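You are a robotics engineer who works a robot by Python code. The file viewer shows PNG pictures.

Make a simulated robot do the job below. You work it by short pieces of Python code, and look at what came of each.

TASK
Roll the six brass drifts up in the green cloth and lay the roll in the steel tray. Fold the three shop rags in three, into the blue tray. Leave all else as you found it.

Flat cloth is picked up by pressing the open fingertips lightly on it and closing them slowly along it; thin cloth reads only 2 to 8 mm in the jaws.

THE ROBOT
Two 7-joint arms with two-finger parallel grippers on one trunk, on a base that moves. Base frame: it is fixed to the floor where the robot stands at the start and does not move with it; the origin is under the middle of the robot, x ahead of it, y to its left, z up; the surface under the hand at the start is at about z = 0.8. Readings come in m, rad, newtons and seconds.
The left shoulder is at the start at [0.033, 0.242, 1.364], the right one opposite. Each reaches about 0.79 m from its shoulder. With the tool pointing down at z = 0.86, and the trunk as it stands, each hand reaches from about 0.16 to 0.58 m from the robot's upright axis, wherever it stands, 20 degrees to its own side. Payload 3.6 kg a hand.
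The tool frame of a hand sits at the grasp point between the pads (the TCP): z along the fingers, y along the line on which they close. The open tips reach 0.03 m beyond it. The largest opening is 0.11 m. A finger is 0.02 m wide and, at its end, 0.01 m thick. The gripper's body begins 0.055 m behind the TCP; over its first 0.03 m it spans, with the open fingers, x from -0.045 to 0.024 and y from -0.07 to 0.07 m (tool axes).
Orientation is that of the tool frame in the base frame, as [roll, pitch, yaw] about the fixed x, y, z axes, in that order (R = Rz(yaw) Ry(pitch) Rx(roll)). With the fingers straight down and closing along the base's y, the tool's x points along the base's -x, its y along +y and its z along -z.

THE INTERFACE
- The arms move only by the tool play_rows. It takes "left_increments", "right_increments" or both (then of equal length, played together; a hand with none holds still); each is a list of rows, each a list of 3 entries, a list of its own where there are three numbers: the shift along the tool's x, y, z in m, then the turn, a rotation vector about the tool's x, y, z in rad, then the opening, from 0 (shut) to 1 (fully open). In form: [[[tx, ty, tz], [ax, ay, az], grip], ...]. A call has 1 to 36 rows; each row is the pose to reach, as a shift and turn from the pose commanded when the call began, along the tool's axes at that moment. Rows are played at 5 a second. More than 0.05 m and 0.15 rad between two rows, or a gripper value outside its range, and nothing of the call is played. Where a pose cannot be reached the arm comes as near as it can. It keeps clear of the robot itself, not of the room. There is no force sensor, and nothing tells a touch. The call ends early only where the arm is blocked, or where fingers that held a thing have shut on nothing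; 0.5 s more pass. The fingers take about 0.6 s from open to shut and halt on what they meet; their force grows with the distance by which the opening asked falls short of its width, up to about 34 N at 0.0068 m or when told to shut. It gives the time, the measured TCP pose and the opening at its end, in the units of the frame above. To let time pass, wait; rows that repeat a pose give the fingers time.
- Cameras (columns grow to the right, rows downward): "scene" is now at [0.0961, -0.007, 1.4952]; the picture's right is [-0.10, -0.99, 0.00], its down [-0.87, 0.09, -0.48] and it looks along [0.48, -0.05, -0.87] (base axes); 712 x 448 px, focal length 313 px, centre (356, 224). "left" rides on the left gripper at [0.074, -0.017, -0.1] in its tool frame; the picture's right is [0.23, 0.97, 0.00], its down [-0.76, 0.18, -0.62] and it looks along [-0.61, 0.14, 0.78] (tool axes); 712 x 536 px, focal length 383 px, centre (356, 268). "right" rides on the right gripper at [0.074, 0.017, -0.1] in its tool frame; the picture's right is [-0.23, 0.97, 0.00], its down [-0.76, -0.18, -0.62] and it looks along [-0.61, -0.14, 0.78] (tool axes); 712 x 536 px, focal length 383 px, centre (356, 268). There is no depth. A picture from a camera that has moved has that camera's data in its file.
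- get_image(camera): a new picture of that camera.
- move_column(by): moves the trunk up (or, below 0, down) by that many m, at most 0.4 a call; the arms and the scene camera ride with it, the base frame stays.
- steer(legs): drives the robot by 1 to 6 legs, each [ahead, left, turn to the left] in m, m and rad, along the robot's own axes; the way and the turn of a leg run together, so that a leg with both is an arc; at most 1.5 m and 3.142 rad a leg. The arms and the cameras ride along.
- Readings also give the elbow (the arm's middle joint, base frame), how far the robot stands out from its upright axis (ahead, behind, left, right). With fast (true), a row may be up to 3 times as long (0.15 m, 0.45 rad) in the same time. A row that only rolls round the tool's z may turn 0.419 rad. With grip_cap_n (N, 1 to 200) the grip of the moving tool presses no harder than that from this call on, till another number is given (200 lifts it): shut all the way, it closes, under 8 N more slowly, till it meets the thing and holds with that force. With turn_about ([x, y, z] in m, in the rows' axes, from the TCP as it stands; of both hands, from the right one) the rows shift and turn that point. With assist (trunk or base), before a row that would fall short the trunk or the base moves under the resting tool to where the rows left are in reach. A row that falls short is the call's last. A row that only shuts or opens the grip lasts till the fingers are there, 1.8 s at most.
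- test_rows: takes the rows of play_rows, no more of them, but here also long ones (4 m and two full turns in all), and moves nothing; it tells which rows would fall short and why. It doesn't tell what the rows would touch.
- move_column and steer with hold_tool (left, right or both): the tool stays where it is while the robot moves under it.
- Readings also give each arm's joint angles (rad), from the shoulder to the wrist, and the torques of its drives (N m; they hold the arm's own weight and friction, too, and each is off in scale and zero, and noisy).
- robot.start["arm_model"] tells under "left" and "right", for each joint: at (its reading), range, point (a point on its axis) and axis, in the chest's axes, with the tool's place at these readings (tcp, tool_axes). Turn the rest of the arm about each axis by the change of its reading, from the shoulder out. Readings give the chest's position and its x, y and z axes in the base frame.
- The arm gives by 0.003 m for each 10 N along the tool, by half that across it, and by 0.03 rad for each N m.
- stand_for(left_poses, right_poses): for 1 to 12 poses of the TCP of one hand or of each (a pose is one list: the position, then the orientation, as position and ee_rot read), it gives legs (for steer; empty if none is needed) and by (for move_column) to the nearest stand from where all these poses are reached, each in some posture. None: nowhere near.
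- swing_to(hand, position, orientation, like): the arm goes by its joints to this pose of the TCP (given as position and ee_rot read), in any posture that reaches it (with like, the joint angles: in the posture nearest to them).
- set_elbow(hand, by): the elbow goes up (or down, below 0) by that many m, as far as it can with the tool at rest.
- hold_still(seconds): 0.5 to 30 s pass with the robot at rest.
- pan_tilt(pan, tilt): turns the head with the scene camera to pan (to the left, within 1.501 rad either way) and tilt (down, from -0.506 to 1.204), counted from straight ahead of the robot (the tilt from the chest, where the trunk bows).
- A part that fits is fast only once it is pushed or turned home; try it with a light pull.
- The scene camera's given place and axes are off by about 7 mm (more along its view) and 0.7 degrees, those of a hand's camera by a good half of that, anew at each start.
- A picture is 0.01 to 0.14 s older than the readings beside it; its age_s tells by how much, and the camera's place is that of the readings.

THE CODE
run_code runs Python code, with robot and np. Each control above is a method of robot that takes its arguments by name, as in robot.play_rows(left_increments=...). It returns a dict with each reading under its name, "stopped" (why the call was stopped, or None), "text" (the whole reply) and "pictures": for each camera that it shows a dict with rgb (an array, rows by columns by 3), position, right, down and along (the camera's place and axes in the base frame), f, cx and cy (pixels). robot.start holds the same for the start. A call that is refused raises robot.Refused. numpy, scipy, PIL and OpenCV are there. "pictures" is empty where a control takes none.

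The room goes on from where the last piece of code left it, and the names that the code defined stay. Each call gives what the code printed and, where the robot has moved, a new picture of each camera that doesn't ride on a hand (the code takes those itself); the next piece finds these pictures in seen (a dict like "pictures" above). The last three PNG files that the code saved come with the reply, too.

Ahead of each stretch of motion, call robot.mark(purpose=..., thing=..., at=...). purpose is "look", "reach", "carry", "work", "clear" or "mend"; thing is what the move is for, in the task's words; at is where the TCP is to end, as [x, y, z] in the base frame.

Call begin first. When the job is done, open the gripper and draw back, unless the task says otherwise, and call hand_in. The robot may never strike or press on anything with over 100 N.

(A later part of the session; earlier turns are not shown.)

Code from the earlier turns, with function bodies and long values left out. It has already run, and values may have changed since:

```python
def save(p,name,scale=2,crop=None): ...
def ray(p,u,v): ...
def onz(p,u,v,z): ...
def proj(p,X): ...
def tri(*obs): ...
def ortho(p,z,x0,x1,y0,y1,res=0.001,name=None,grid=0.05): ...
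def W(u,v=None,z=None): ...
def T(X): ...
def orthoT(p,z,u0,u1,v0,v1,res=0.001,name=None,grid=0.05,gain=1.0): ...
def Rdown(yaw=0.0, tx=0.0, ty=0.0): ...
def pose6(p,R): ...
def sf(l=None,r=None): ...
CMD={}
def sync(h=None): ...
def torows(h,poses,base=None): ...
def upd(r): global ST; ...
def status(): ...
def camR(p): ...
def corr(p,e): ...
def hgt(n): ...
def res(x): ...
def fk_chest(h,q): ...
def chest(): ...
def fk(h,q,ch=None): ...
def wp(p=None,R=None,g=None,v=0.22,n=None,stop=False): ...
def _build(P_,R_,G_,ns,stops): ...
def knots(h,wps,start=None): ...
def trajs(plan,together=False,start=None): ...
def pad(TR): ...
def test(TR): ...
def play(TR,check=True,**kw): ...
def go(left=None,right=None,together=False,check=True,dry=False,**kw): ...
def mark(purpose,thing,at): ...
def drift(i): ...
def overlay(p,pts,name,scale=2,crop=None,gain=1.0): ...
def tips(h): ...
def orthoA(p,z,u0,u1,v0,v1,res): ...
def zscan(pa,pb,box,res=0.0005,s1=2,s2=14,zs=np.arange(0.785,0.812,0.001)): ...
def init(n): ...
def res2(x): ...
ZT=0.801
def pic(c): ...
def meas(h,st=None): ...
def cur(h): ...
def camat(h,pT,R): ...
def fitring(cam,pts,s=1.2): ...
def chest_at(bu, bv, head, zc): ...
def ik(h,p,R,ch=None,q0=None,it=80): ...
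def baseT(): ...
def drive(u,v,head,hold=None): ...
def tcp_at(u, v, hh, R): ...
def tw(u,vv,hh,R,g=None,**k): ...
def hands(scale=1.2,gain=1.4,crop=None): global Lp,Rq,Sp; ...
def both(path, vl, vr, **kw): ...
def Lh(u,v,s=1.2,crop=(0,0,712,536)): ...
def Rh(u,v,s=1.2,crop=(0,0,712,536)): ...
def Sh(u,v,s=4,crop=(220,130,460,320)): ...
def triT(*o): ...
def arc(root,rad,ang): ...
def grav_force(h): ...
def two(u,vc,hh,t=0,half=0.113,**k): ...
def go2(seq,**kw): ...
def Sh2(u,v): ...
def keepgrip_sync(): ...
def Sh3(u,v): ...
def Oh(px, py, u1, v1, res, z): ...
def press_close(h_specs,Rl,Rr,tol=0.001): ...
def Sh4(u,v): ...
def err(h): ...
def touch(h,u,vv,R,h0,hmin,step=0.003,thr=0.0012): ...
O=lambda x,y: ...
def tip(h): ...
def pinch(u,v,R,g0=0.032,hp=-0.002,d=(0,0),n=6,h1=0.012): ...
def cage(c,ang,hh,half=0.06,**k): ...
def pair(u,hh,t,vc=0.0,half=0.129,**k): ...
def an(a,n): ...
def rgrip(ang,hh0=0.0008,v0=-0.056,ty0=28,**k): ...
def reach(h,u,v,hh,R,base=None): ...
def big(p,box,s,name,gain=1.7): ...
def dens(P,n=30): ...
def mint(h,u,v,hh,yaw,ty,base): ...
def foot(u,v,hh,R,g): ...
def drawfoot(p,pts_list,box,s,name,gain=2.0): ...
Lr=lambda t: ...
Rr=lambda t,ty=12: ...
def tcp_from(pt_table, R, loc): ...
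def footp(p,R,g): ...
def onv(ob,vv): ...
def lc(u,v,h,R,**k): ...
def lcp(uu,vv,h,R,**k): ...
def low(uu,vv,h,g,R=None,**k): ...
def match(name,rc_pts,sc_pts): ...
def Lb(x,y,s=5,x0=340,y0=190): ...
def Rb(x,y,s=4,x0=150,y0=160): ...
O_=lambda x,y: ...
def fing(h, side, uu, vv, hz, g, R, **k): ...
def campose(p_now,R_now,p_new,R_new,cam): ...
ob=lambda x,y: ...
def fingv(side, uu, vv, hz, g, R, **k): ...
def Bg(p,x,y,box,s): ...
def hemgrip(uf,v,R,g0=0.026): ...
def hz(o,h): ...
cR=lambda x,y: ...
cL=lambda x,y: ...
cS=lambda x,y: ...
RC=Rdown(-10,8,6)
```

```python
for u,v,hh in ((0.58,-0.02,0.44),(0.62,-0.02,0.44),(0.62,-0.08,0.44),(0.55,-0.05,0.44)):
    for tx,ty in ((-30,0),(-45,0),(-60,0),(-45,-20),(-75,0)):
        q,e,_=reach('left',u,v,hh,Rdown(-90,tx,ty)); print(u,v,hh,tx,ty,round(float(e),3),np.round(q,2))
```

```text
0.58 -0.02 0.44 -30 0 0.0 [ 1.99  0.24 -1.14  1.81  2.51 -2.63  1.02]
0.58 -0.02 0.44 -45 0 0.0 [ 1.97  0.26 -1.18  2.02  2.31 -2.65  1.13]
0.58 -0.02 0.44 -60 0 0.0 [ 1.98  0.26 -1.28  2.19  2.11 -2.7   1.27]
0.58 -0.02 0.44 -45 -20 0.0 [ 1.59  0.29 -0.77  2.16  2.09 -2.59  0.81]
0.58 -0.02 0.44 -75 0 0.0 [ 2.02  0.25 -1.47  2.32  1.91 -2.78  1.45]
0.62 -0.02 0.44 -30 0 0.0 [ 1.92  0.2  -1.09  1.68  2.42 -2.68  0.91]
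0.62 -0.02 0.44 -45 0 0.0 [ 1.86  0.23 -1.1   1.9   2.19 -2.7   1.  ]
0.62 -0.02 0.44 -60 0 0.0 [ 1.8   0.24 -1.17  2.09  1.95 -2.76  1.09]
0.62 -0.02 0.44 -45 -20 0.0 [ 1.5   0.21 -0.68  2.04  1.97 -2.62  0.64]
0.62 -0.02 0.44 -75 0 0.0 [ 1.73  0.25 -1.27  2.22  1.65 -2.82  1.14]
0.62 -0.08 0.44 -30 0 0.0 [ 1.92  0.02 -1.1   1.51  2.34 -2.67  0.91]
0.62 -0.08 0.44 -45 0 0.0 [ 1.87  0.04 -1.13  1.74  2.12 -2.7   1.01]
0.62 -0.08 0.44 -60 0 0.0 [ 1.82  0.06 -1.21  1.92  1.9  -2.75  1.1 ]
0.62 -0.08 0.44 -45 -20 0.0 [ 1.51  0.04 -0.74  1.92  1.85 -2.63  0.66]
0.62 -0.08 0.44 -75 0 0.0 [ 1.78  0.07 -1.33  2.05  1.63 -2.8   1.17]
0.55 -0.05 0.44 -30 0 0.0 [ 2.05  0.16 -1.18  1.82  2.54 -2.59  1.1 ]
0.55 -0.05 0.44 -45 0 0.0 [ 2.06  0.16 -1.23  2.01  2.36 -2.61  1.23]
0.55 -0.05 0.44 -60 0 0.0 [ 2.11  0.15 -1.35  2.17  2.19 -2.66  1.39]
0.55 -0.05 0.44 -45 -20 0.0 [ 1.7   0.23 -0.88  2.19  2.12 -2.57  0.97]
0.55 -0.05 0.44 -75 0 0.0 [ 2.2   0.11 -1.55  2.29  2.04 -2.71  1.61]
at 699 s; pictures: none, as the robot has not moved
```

```python
mark('mend','red shop rag',(0.59,-0.04,1.25))
go(left=[tw(0.47,-0.10,0.29,Rdown(-92,-20,-12),v=0.2),tw(0.60,-0.04,0.43,Rdown(-90,-45,-15),v=0.2,stop=True)],
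   right=[tw(0.39,-0.285,0.06,Rdown(10,10,12),g=0.02),tw(0.56,-0.27,0.17,Rdown(90,0,40),g=0.05,stop=True)],together=True)
upd(robot.hold_still(seconds=0.6))
status(); hands()
overlay(Sp,[],'b.png',5,crop=(240,0,480,240),gain=2.0)
```

```text
left T [ 0.5797 -0.0315  1.2546] open 0.0016 err [0.2 0.7 0.3] ang 0.004 q [1.693, 0.264, -0.935, 2.051, 1.97, -2.468, 0.766]
right T [ 0.5605 -0.2888  1.0021] open 0.0499 err [0.5 0.5 0.7] ang 0.008 q [1.182, 1.176, -1.136, 1.862, 2.37, -1.417, -0.646]
base T [ 0.123 -0.042] head -0.8 chest [ 0.167 -0.04   1.213] t 703.1
at 705 s; pictures: scene, h.png, b.png
```

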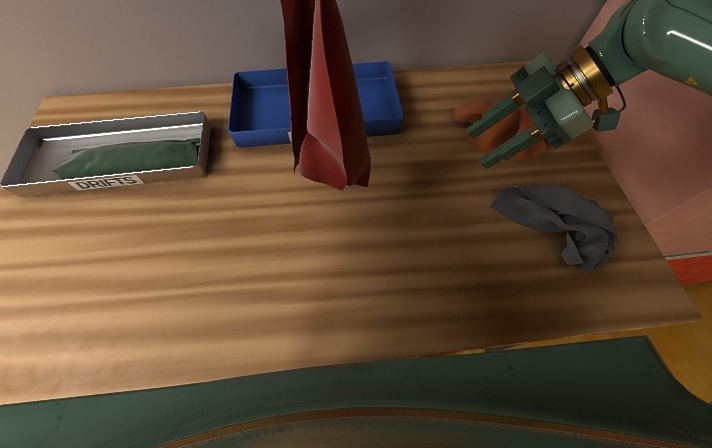

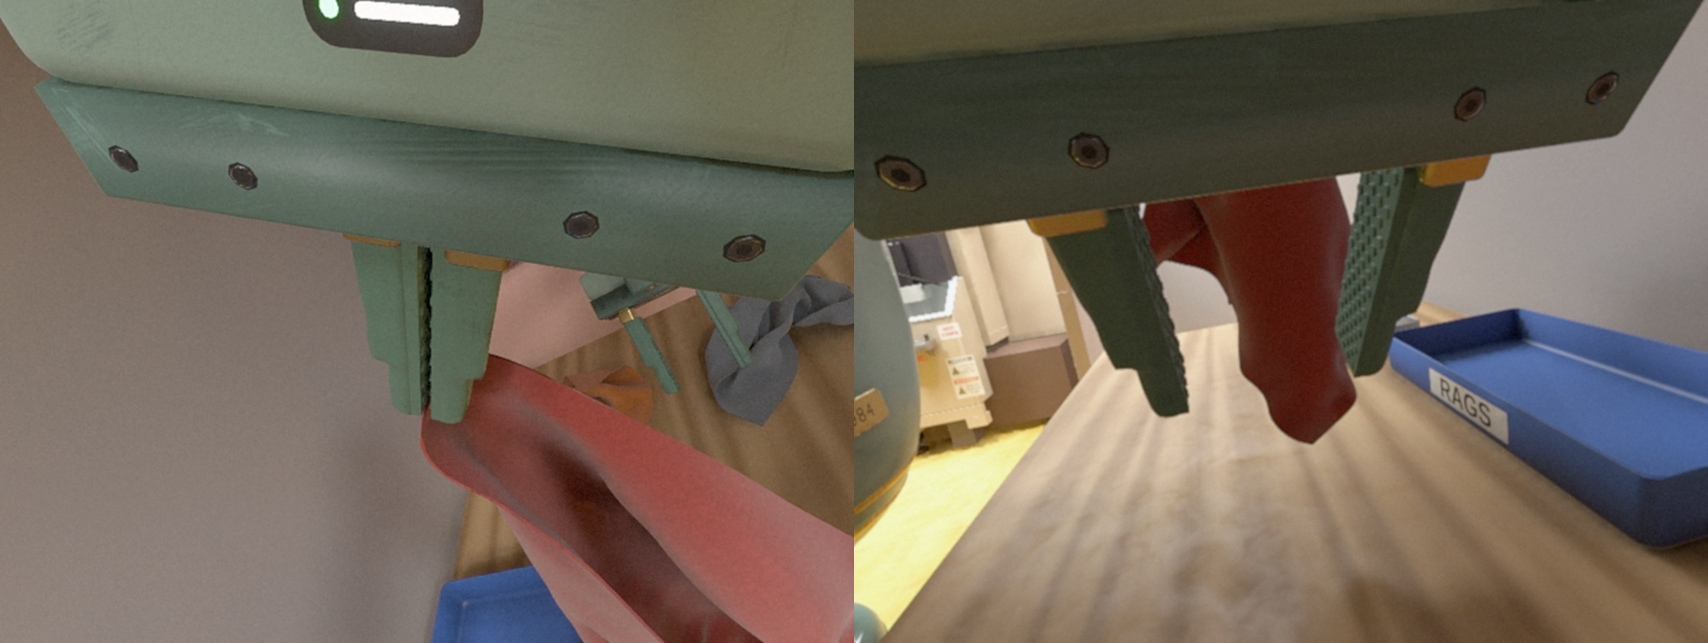

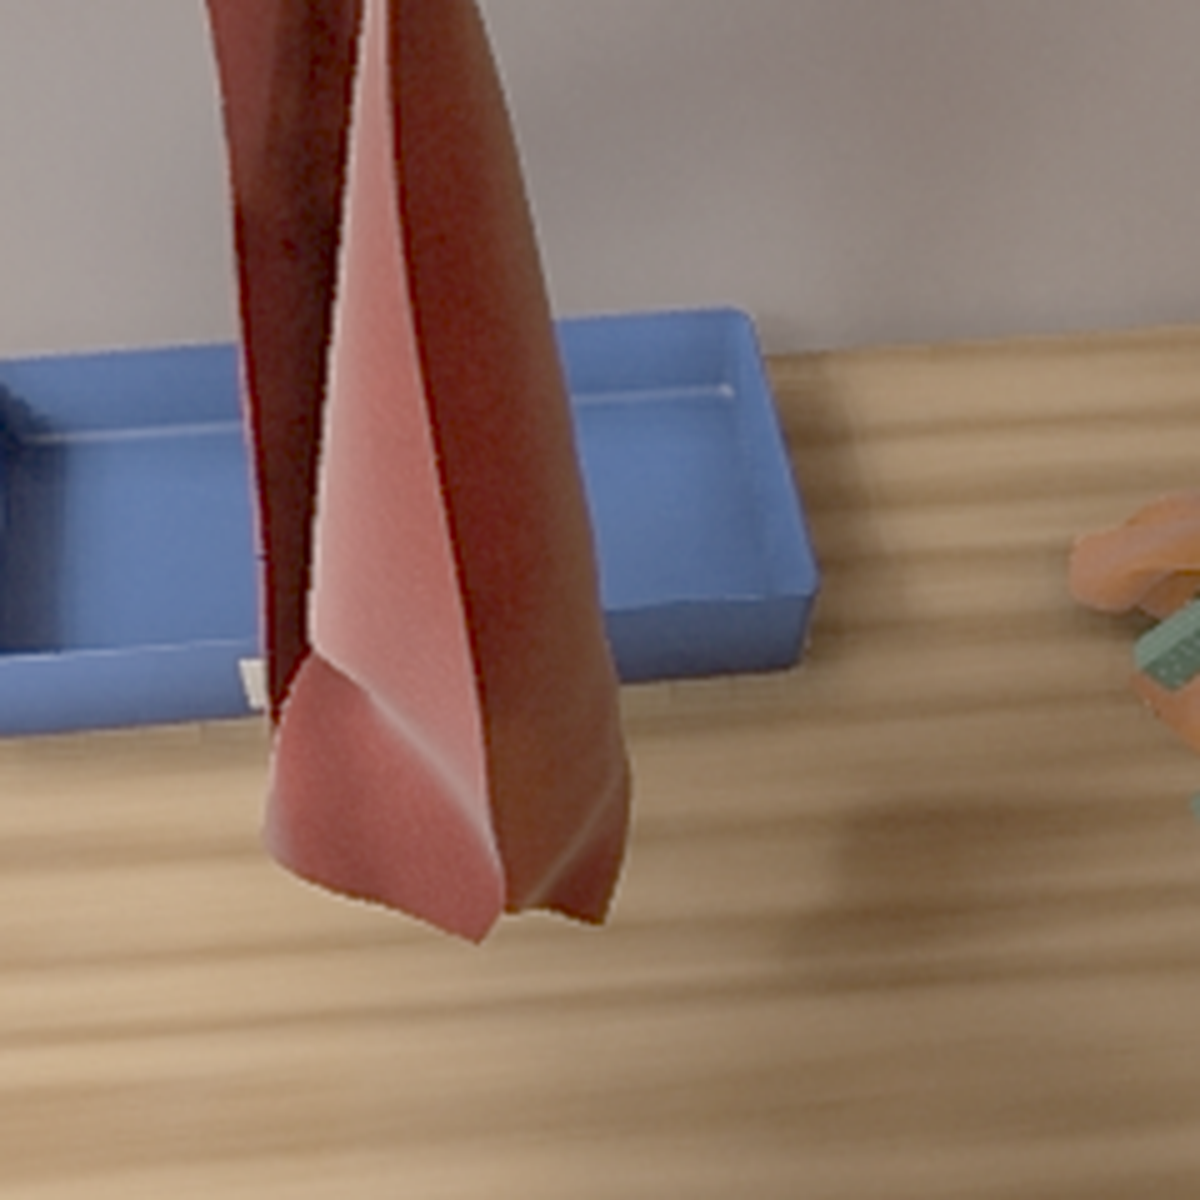

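```python
bR=(200,130,460,390); big(Rq,bR,4.5,'c.png',gain=2.3)
cS=lambda x,y:(Sp,240+x/5,y/5)
D,e=triT(Rh(1312,442),cS(603,922)); print('D',D,e)
A_=T(CMD['left'][0]+CMD['left'][1]@[0,0,0.03]); A_[2]-=ZT; print('A',A_.round(3),np.linalg.norm(D-A_))
for h in (0.10,0.12,0.14,0.16,0.18):
    X=np.append(hz(cS(480,942),h),h); uv=proj(Rq,W(X[0],X[1],ZT+h))
    print(X.round(3),round(np.linalg.norm(X-A_),3),((712-uv[0]-bR[0])*4.5).round(),((536-uv[1]-bR[1])*4.5).round())
```

```text
D [ 0.5993 -0.0996  0.0591] [1.3, 0.8]
A [ 0.6   -0.04   0.433] 0.37845324393058083
[ 0.565 -0.053  0.1  ] 0.335 583.0 845.0
[ 0.551 -0.053  0.12 ] 0.317 502.0 770.0
[ 0.537 -0.053  0.14 ] 0.3 419.0 692.0
[ 0.523 -0.053  0.16 ] 0.284 333.0 612.0
[ 0.509 -0.052  0.18 ] 0.269 245.0 528.0
at 705 s; pictures: c.png
```

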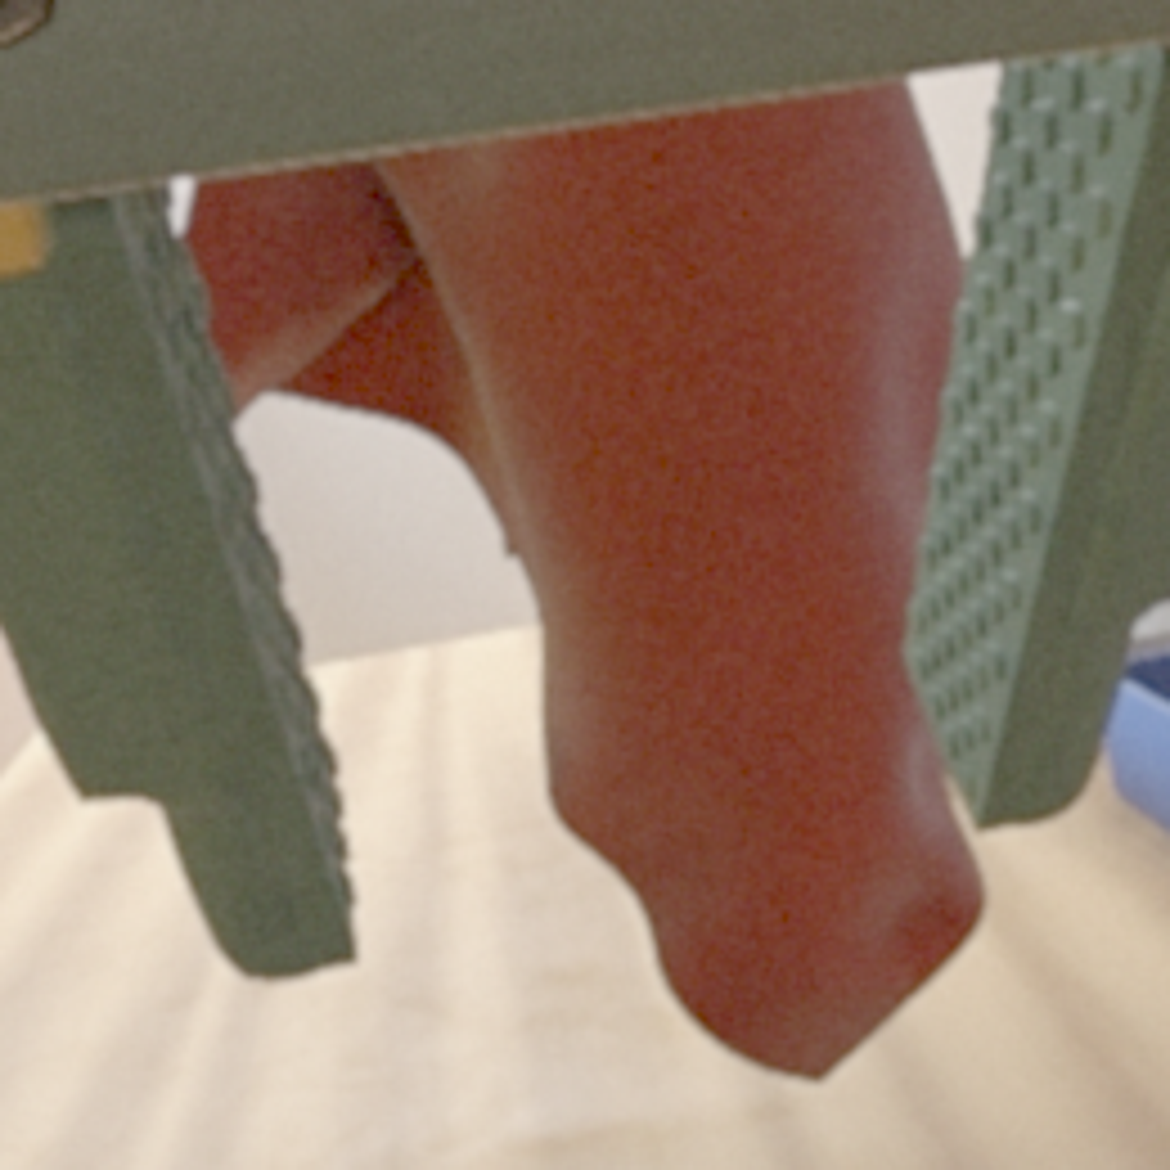

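```python
def at_tip(u,v,h,R,g=None,**k): return wp(tcp_from((u,v,h),R,(0,0,0.03)),R,g,**k)
RS=Rdown(90,0,72)
mark('reach','red shop rag',(0.508,-0.063,1.014))
go(right=[at_tip(0.52,-0.18,0.20,Rdown(90,0,60),g=0.05,v=0.2),at_tip(0.508,-0.095,0.207,RS,g=0.05,v=0.15,stop=True)])
status(); hands()
overlay(Sp,[],'b.png',5,crop=(240,0,480,240),gain=2.0)
```

```text
Traceback (most recent call last):
  File "code264", line 4, in <module>
    go(right=[at_tip(0.52,-0.18,0.20,Rdown(90,0,60),g=0.05,v=0.2),at_tip(0.508,-0.095,0.207,RS,g=0.05,v=0.15,stop=True)])
              ~~~~~~^^^^^^^^^^^^^^^^^^^^^^^^^^^^^^^^^^^^^^^^^^^^^
TypeError: at_tip() got multiple values for argument 'v'
at 705 s; pictures: none, as the robot has not moved
```

```python
def at_tip(uu,vv,hz_,R,g=None,**k): return wp(tcp_from((uu,vv,hz_),R,(0,0,0.03)),R,g,**k)
go(right=[at_tip(0.52,-0.18,0.20,Rdown(90,0,60),g=0.05,v=0.2),at_tip(0.508,-0.095,0.207,RS,g=0.05,v=0.15,stop=True)])
status(); hands()
overlay(Sp,[],'b.png',5,crop=(240,0,480,240),gain=2.0)
```

```text
left T [ 0.5796 -0.0314  1.2547] open 0.0016 err [0.1 0.8 0.4] ang 0.004 q [1.691, 0.264, -0.935, 2.051, 1.969, -2.468, 0.766]
right T [ 0.5088 -0.1233  1.0191] open 0.0499 err [0.8 0.3 0.8] ang 0.003 q [0.916, 0.998, -1.098, 2.087, 2.36, -0.782, -0.923]
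base T [ 0.123 -0.042] head -0.8 chest [ 0.166 -0.04   1.213] t 707.3
at 709 s; pictures: scene, h.png, b.png
```

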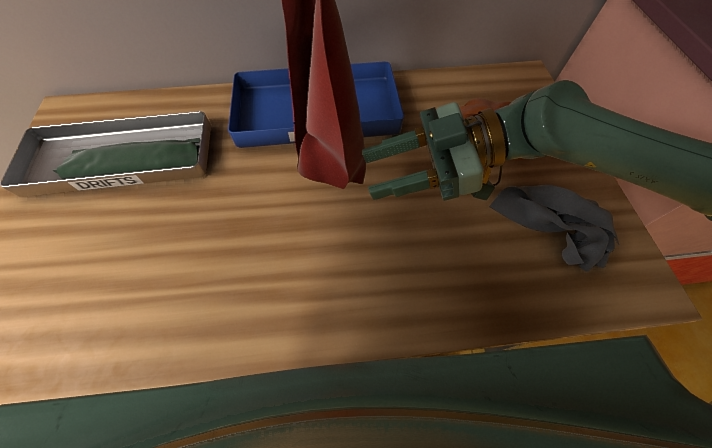

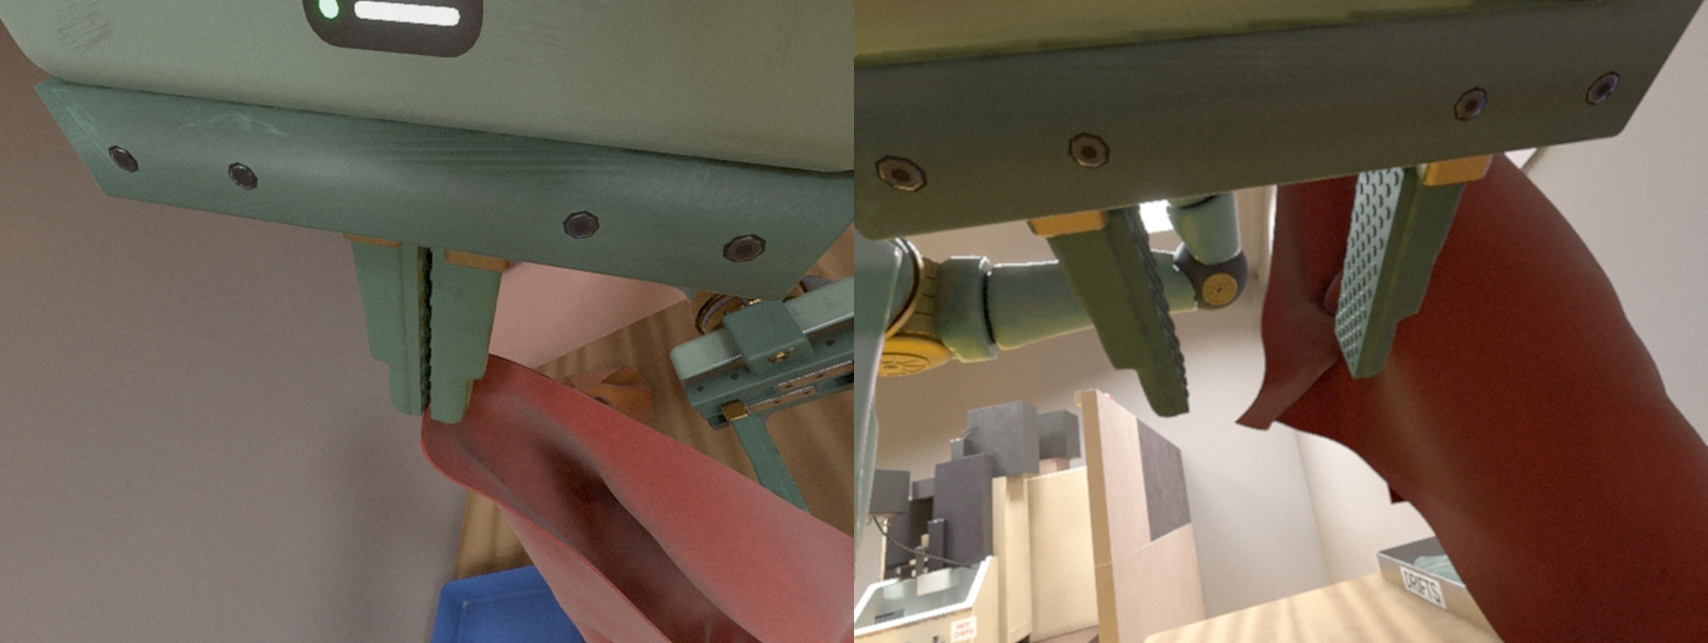

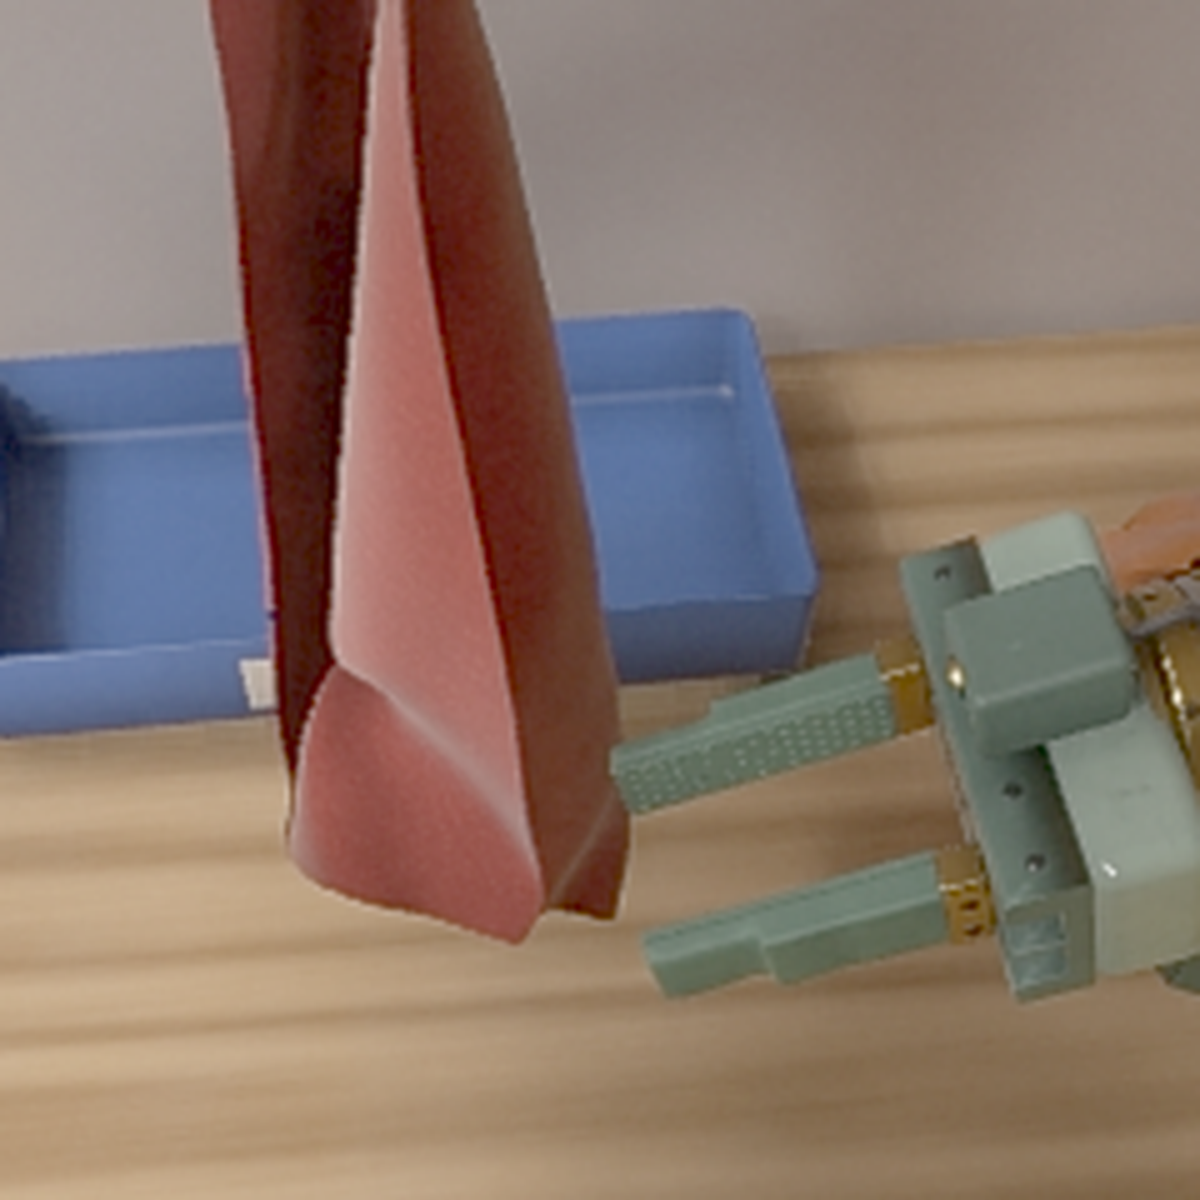

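```python
print('C',triT(Rh(1237,423),cS(522,943)))
print('crease',triT(Rh(1262,340),cS(538,870)))
print('CD',triT(Rh(1272,422),cS(295,860)))
def redmask(p):
    a=p['rgb'].astype(int); return (a[...,0]>1.6*a[...,1])&(a[...,0]>1.6*a[...,2])&(a[...,0]>25)
for k in range(4):
    p=pic('scene'); m=redmask(p)[120:200,280:380]; ys,xs=np.nonzero(m); print(xs.mean().round(2),ys.mean().round(2),m.sum())
hands(); overlay(Sp,[],'b.png',5,crop=(240,0,480,240),gain=2.0)
```

```text
C (array([ 0.4958, -0.0636,  0.1981]), [1.3, 0.6])
crease (array([ 0.5068, -0.0704,  0.2222]), [9.7, 4.4])
CD (array([ 0.517 , -0.0053,  0.2066]), [5.6, 3.2])
52.2 32.25 3896
52.16 32.24 3895
52.17 32.22 3900
52.17 32.17 3895
at 709 s; pictures: h.png, b.png
```

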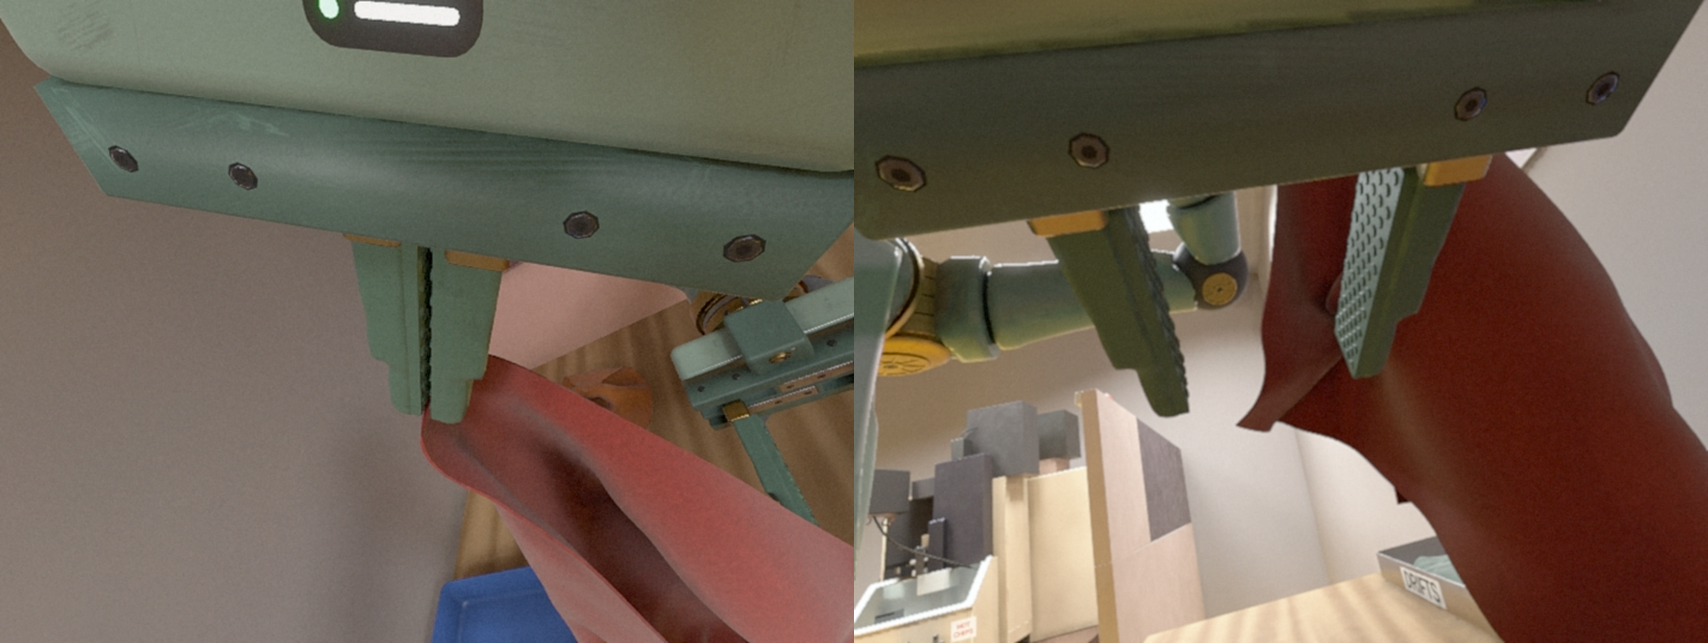

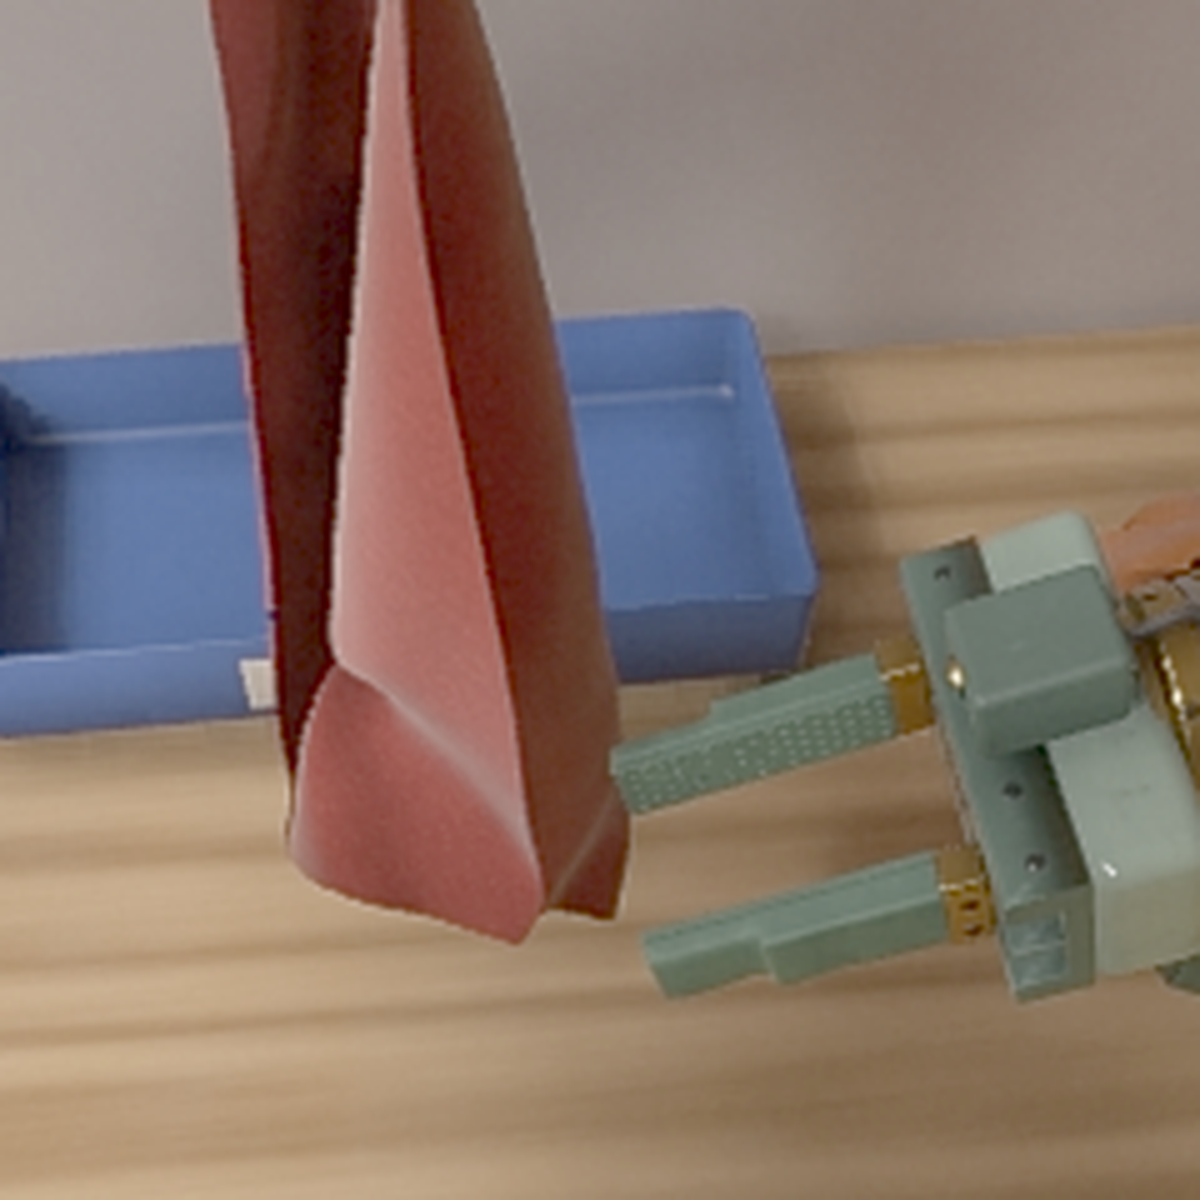

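```python
go(right=[at_tip(0.504,-0.050,0.208,RS,g=0.044,v=0.1,stop=True),at_tip(0.504,-0.050,0.208,RS,g=0.004,n=4),at_tip(0.504,-0.050,0.208,RS,g=0.0,n=2,stop=True)])
status(); hands()
overlay(Sp,[],'b.png',5,crop=(240,0,480,240),gain=2.0)
```

```text
left T [ 0.5797 -0.0314  1.2545] open 0.0016 err [0.2 0.8 0.2] ang 0.004 q [1.691, 0.264, -0.937, 2.051, 1.969, -2.468, 0.766]
right T [ 0.5044 -0.0778  1.0192] open 0.002 err [ 0.4  0.7 -0.1] ang 0.005 q [0.977, 0.888, -1.18, 2.107, 2.155, -0.684, -0.77]
base T [ 0.123 -0.042] head -0.8 chest [ 0.166 -0.04   1.213] t 711.6
at 713 s; pictures: scene, h.png, b.png
```

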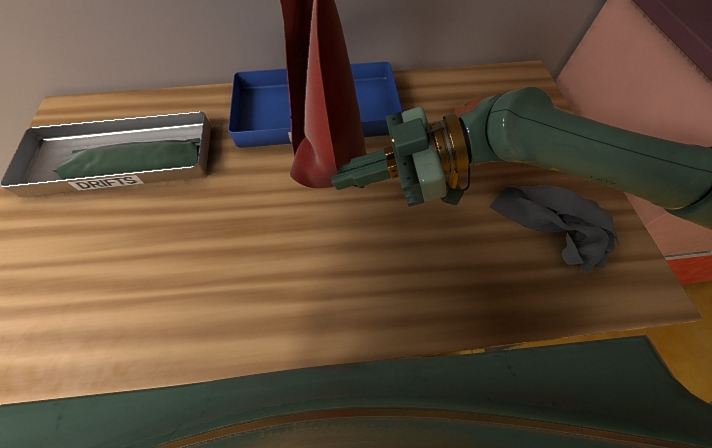

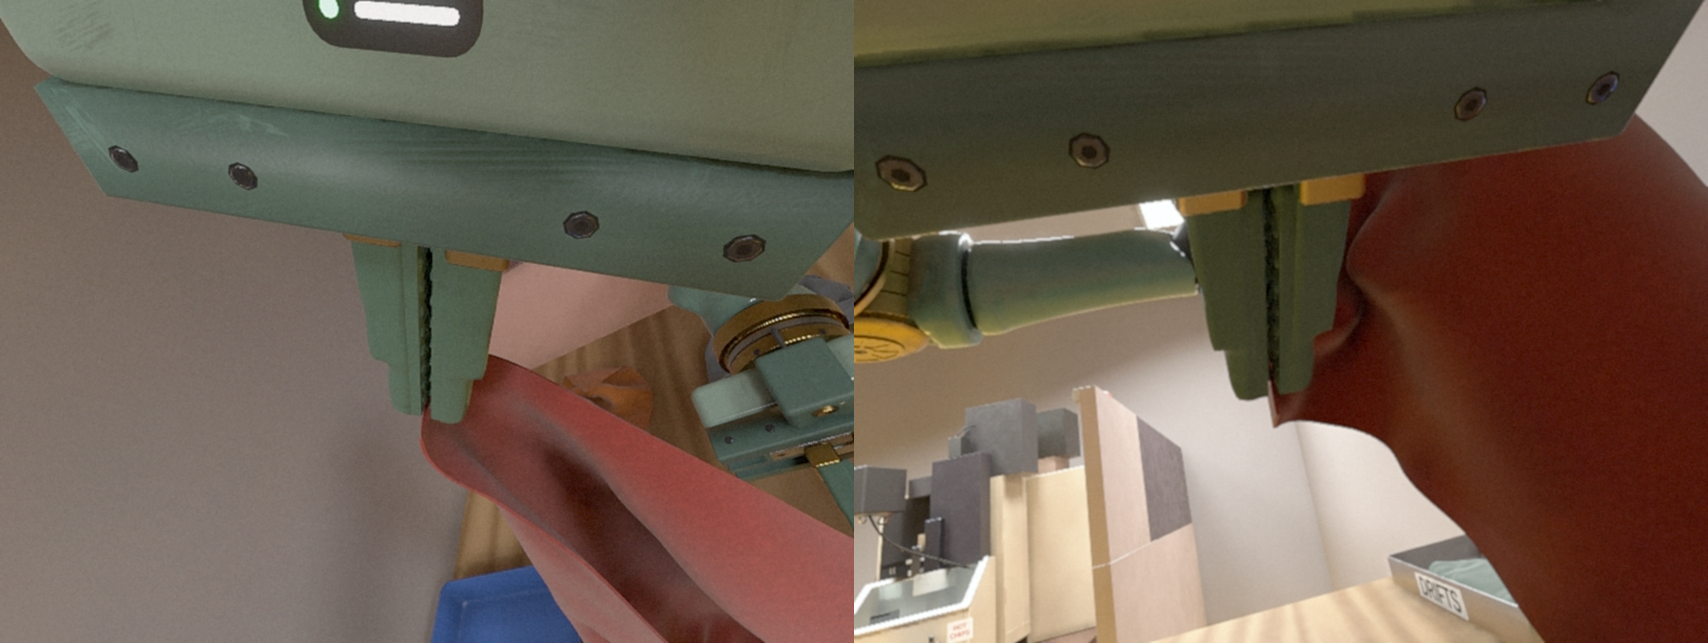

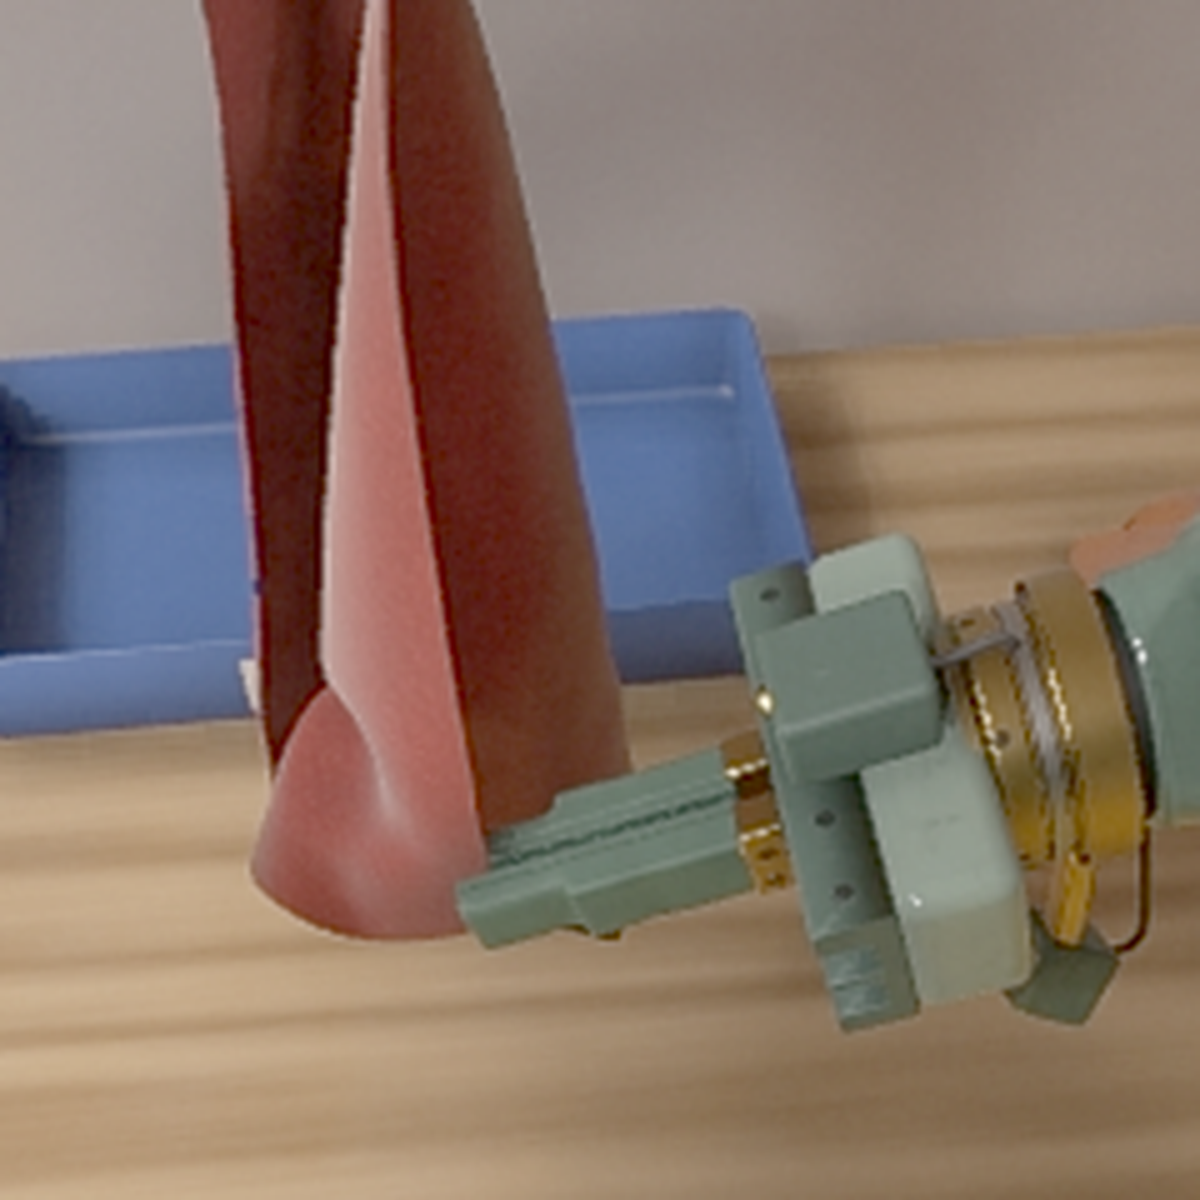

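```python
mark('work','red shop rag',(0.66,-0.152,1.145))
go2([(at_tip(0.63,0.03,0.395,Rdown(-90,-43,-8),v=0.15),at_tip(0.575,-0.125,0.24,Rdown(90,-15,45),v=0.15)),
     (at_tip(0.68,0.092,0.32,Rdown(-90,-40,0),v=0.15,stop=True),at_tip(0.68,-0.152,0.32,Rdown(90,-40,0),v=0.15,stop=True))])
status(); hands()
overlay(Sp,[],'b.png',4,crop=(180,0,500,240),gain=2.0)
```

```text
left T [0.6604 0.0928 1.1451] open 0.0016 err [-0.3  0.8  0.2] ang 0.006 q [1.41, 0.532, -0.948, 2.009, 1.698, -2.375, 0.417]
right T [ 0.6608 -0.1513  1.1455] open 0.002 err [0.1 0.7 0.5] ang 0.004 q [1.925, 0.579, -1.581, 1.953, 1.651, -1.766, 0.368]
base T [ 0.123 -0.042] head -0.8 chest [ 0.166 -0.04   1.213] t 715.3
at 717 s; pictures: scene, h.png, b.png
```

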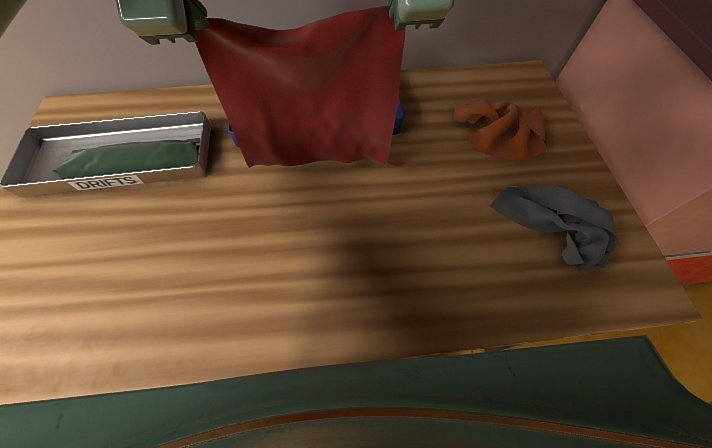

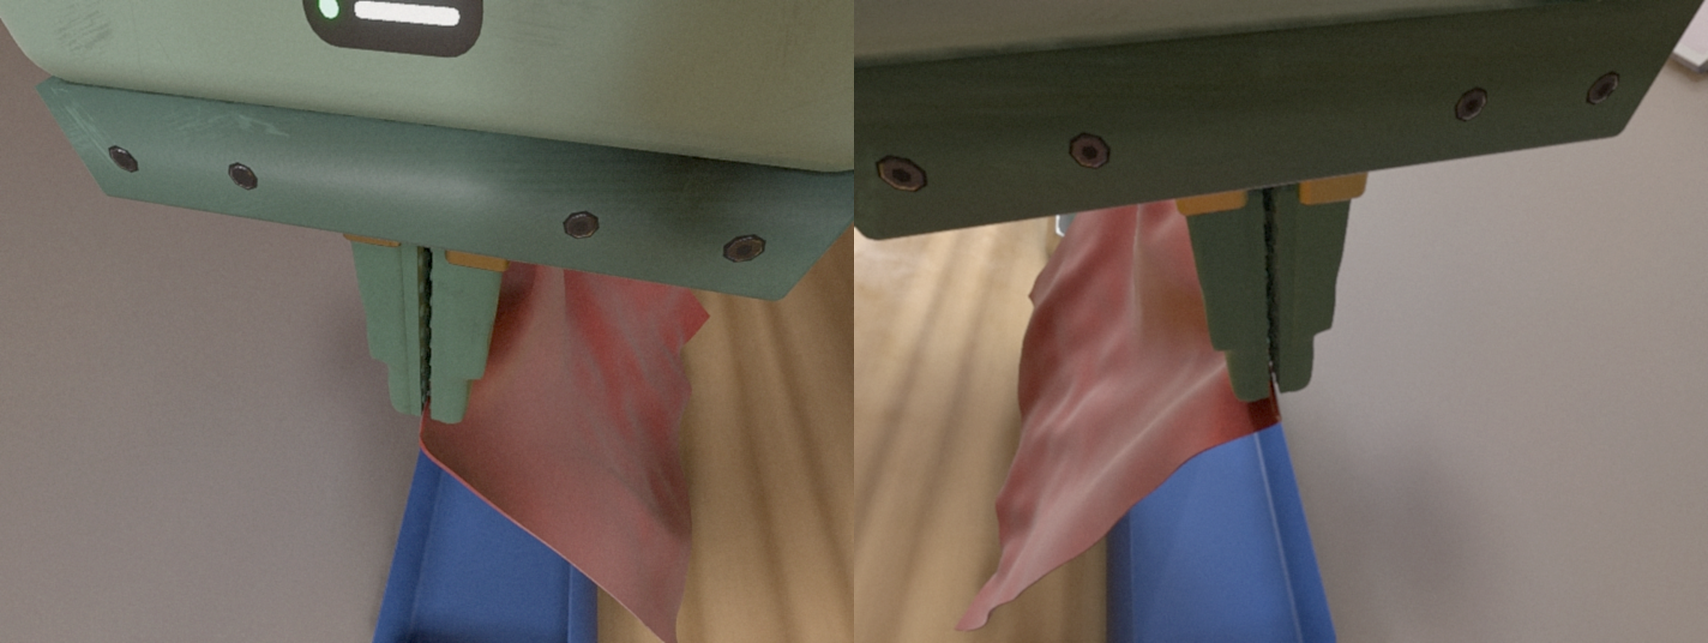

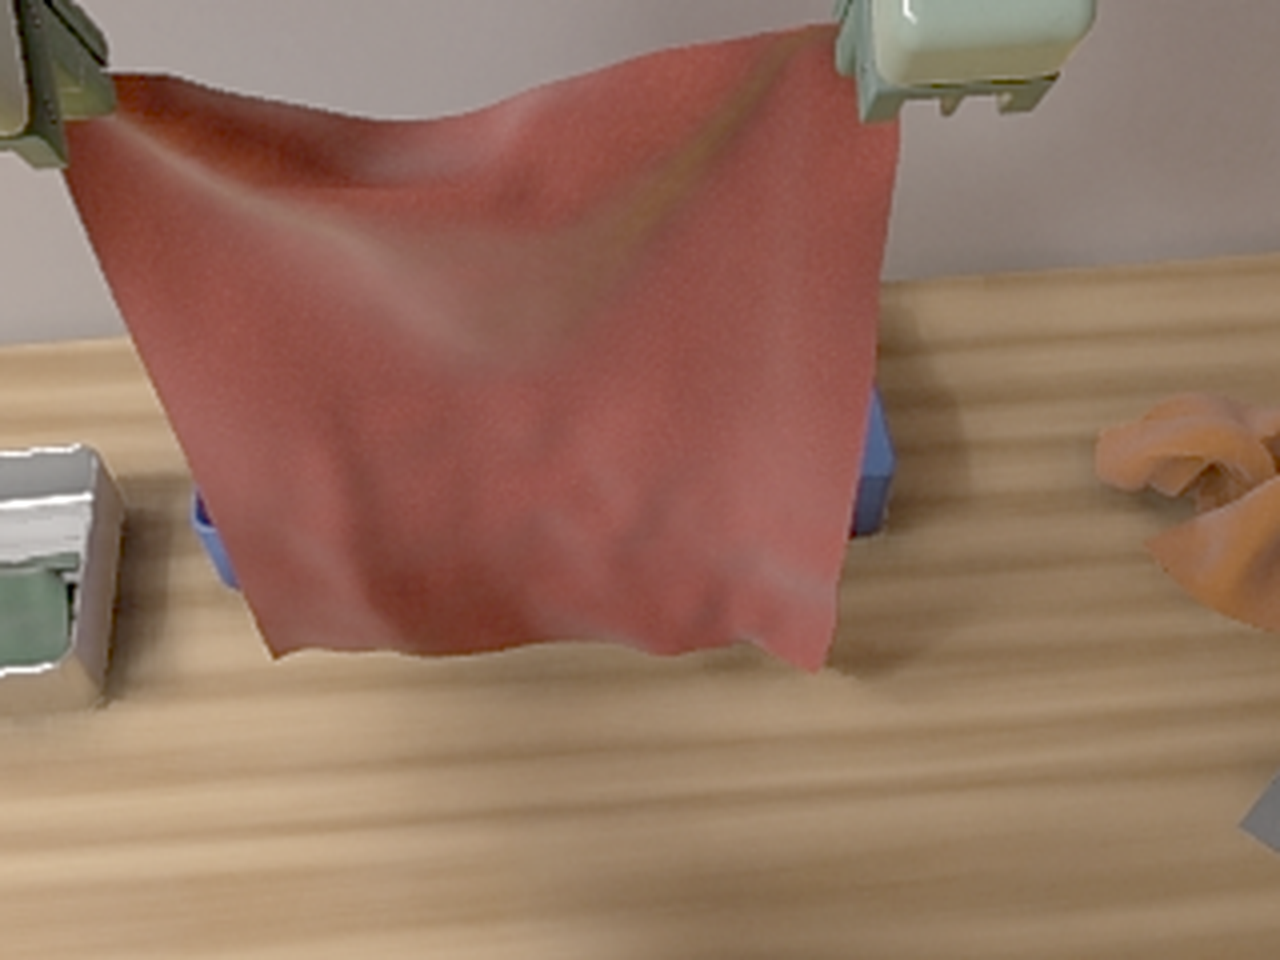

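```python
cS=lambda x,y:(Sp,180+x/4,y/4)
D,e=triT(cS(820,672),Rh(957,630),Lh(710,317)); print('D',D,e)
B,e=triT(cS(275,660),Rh(1030,297)); print('B',B,e)
print('bottom',np.linalg.norm(D-B))
print('right side',np.linalg.norm(D-[0.68,-0.162,0.321]),'left side',np.linalg.norm(B-[0.68,0.104,0.321]))
```

```text
D [ 0.6562 -0.1577  0.0289] [0.9, 14.1, 6.6]
B [0.6754 0.1135 0.0469] [0.8, 1.5]
bottom 0.27247399875951467
right side 0.2930995394059841 left side 0.2743031534634628
at 717 s; pictures: none, as the robot has not moved
```

```python
VC=-0.03
def two(uu,hz_,t,half,vc=None,g=None,**k):
    vc=VC if vc is None else vc
    return at_tip(uu,vc+half,hz_,Rdown(-90,t,0),g,**k),at_tip(uu,vc-half,hz_,Rdown(90,t,0),g,**k)
mark('work','red shop rag',(0.42,-0.157,0.87))
go2([two(0.715,0.312,-40,0.126,v=0.12),two(0.69,0.283,-38,0.127,v=0.12),two(0.63,0.248,-32,0.127,v=0.16),two(0.55,0.17,-20,0.127,v=0.18),two(0.475,0.085,-8,0.127,v=0.16),two(0.415,0.035,0,0.127,v=0.12,stop=True)])
status(); hands()
orthoT(Sp,ZT+0.003,0.33,0.78,-0.28,0.22,0.0004,'e.png',grid=0.02,gain=1.9)
```

```text
left T [0.415  0.0976 0.8668] open 0.0016 err [-0.   0.6 -0.2] ang 0.003 q [0.805, 0.71, -1.253, 2.337, 1.667, -2.217, 0.67]
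right T [ 0.415  -0.1563  0.8673] open 0.002 err [-0.   0.7  0.3] ang 0.004 q [1.431, 0.604, -1.913, 2.285, 1.557, -1.627, 0.679]
base T [ 0.123 -0.042] head -0.8 chest [ 0.166 -0.04   1.213] t 721.6
at 722 s; pictures: scene, h.png, e.png
```

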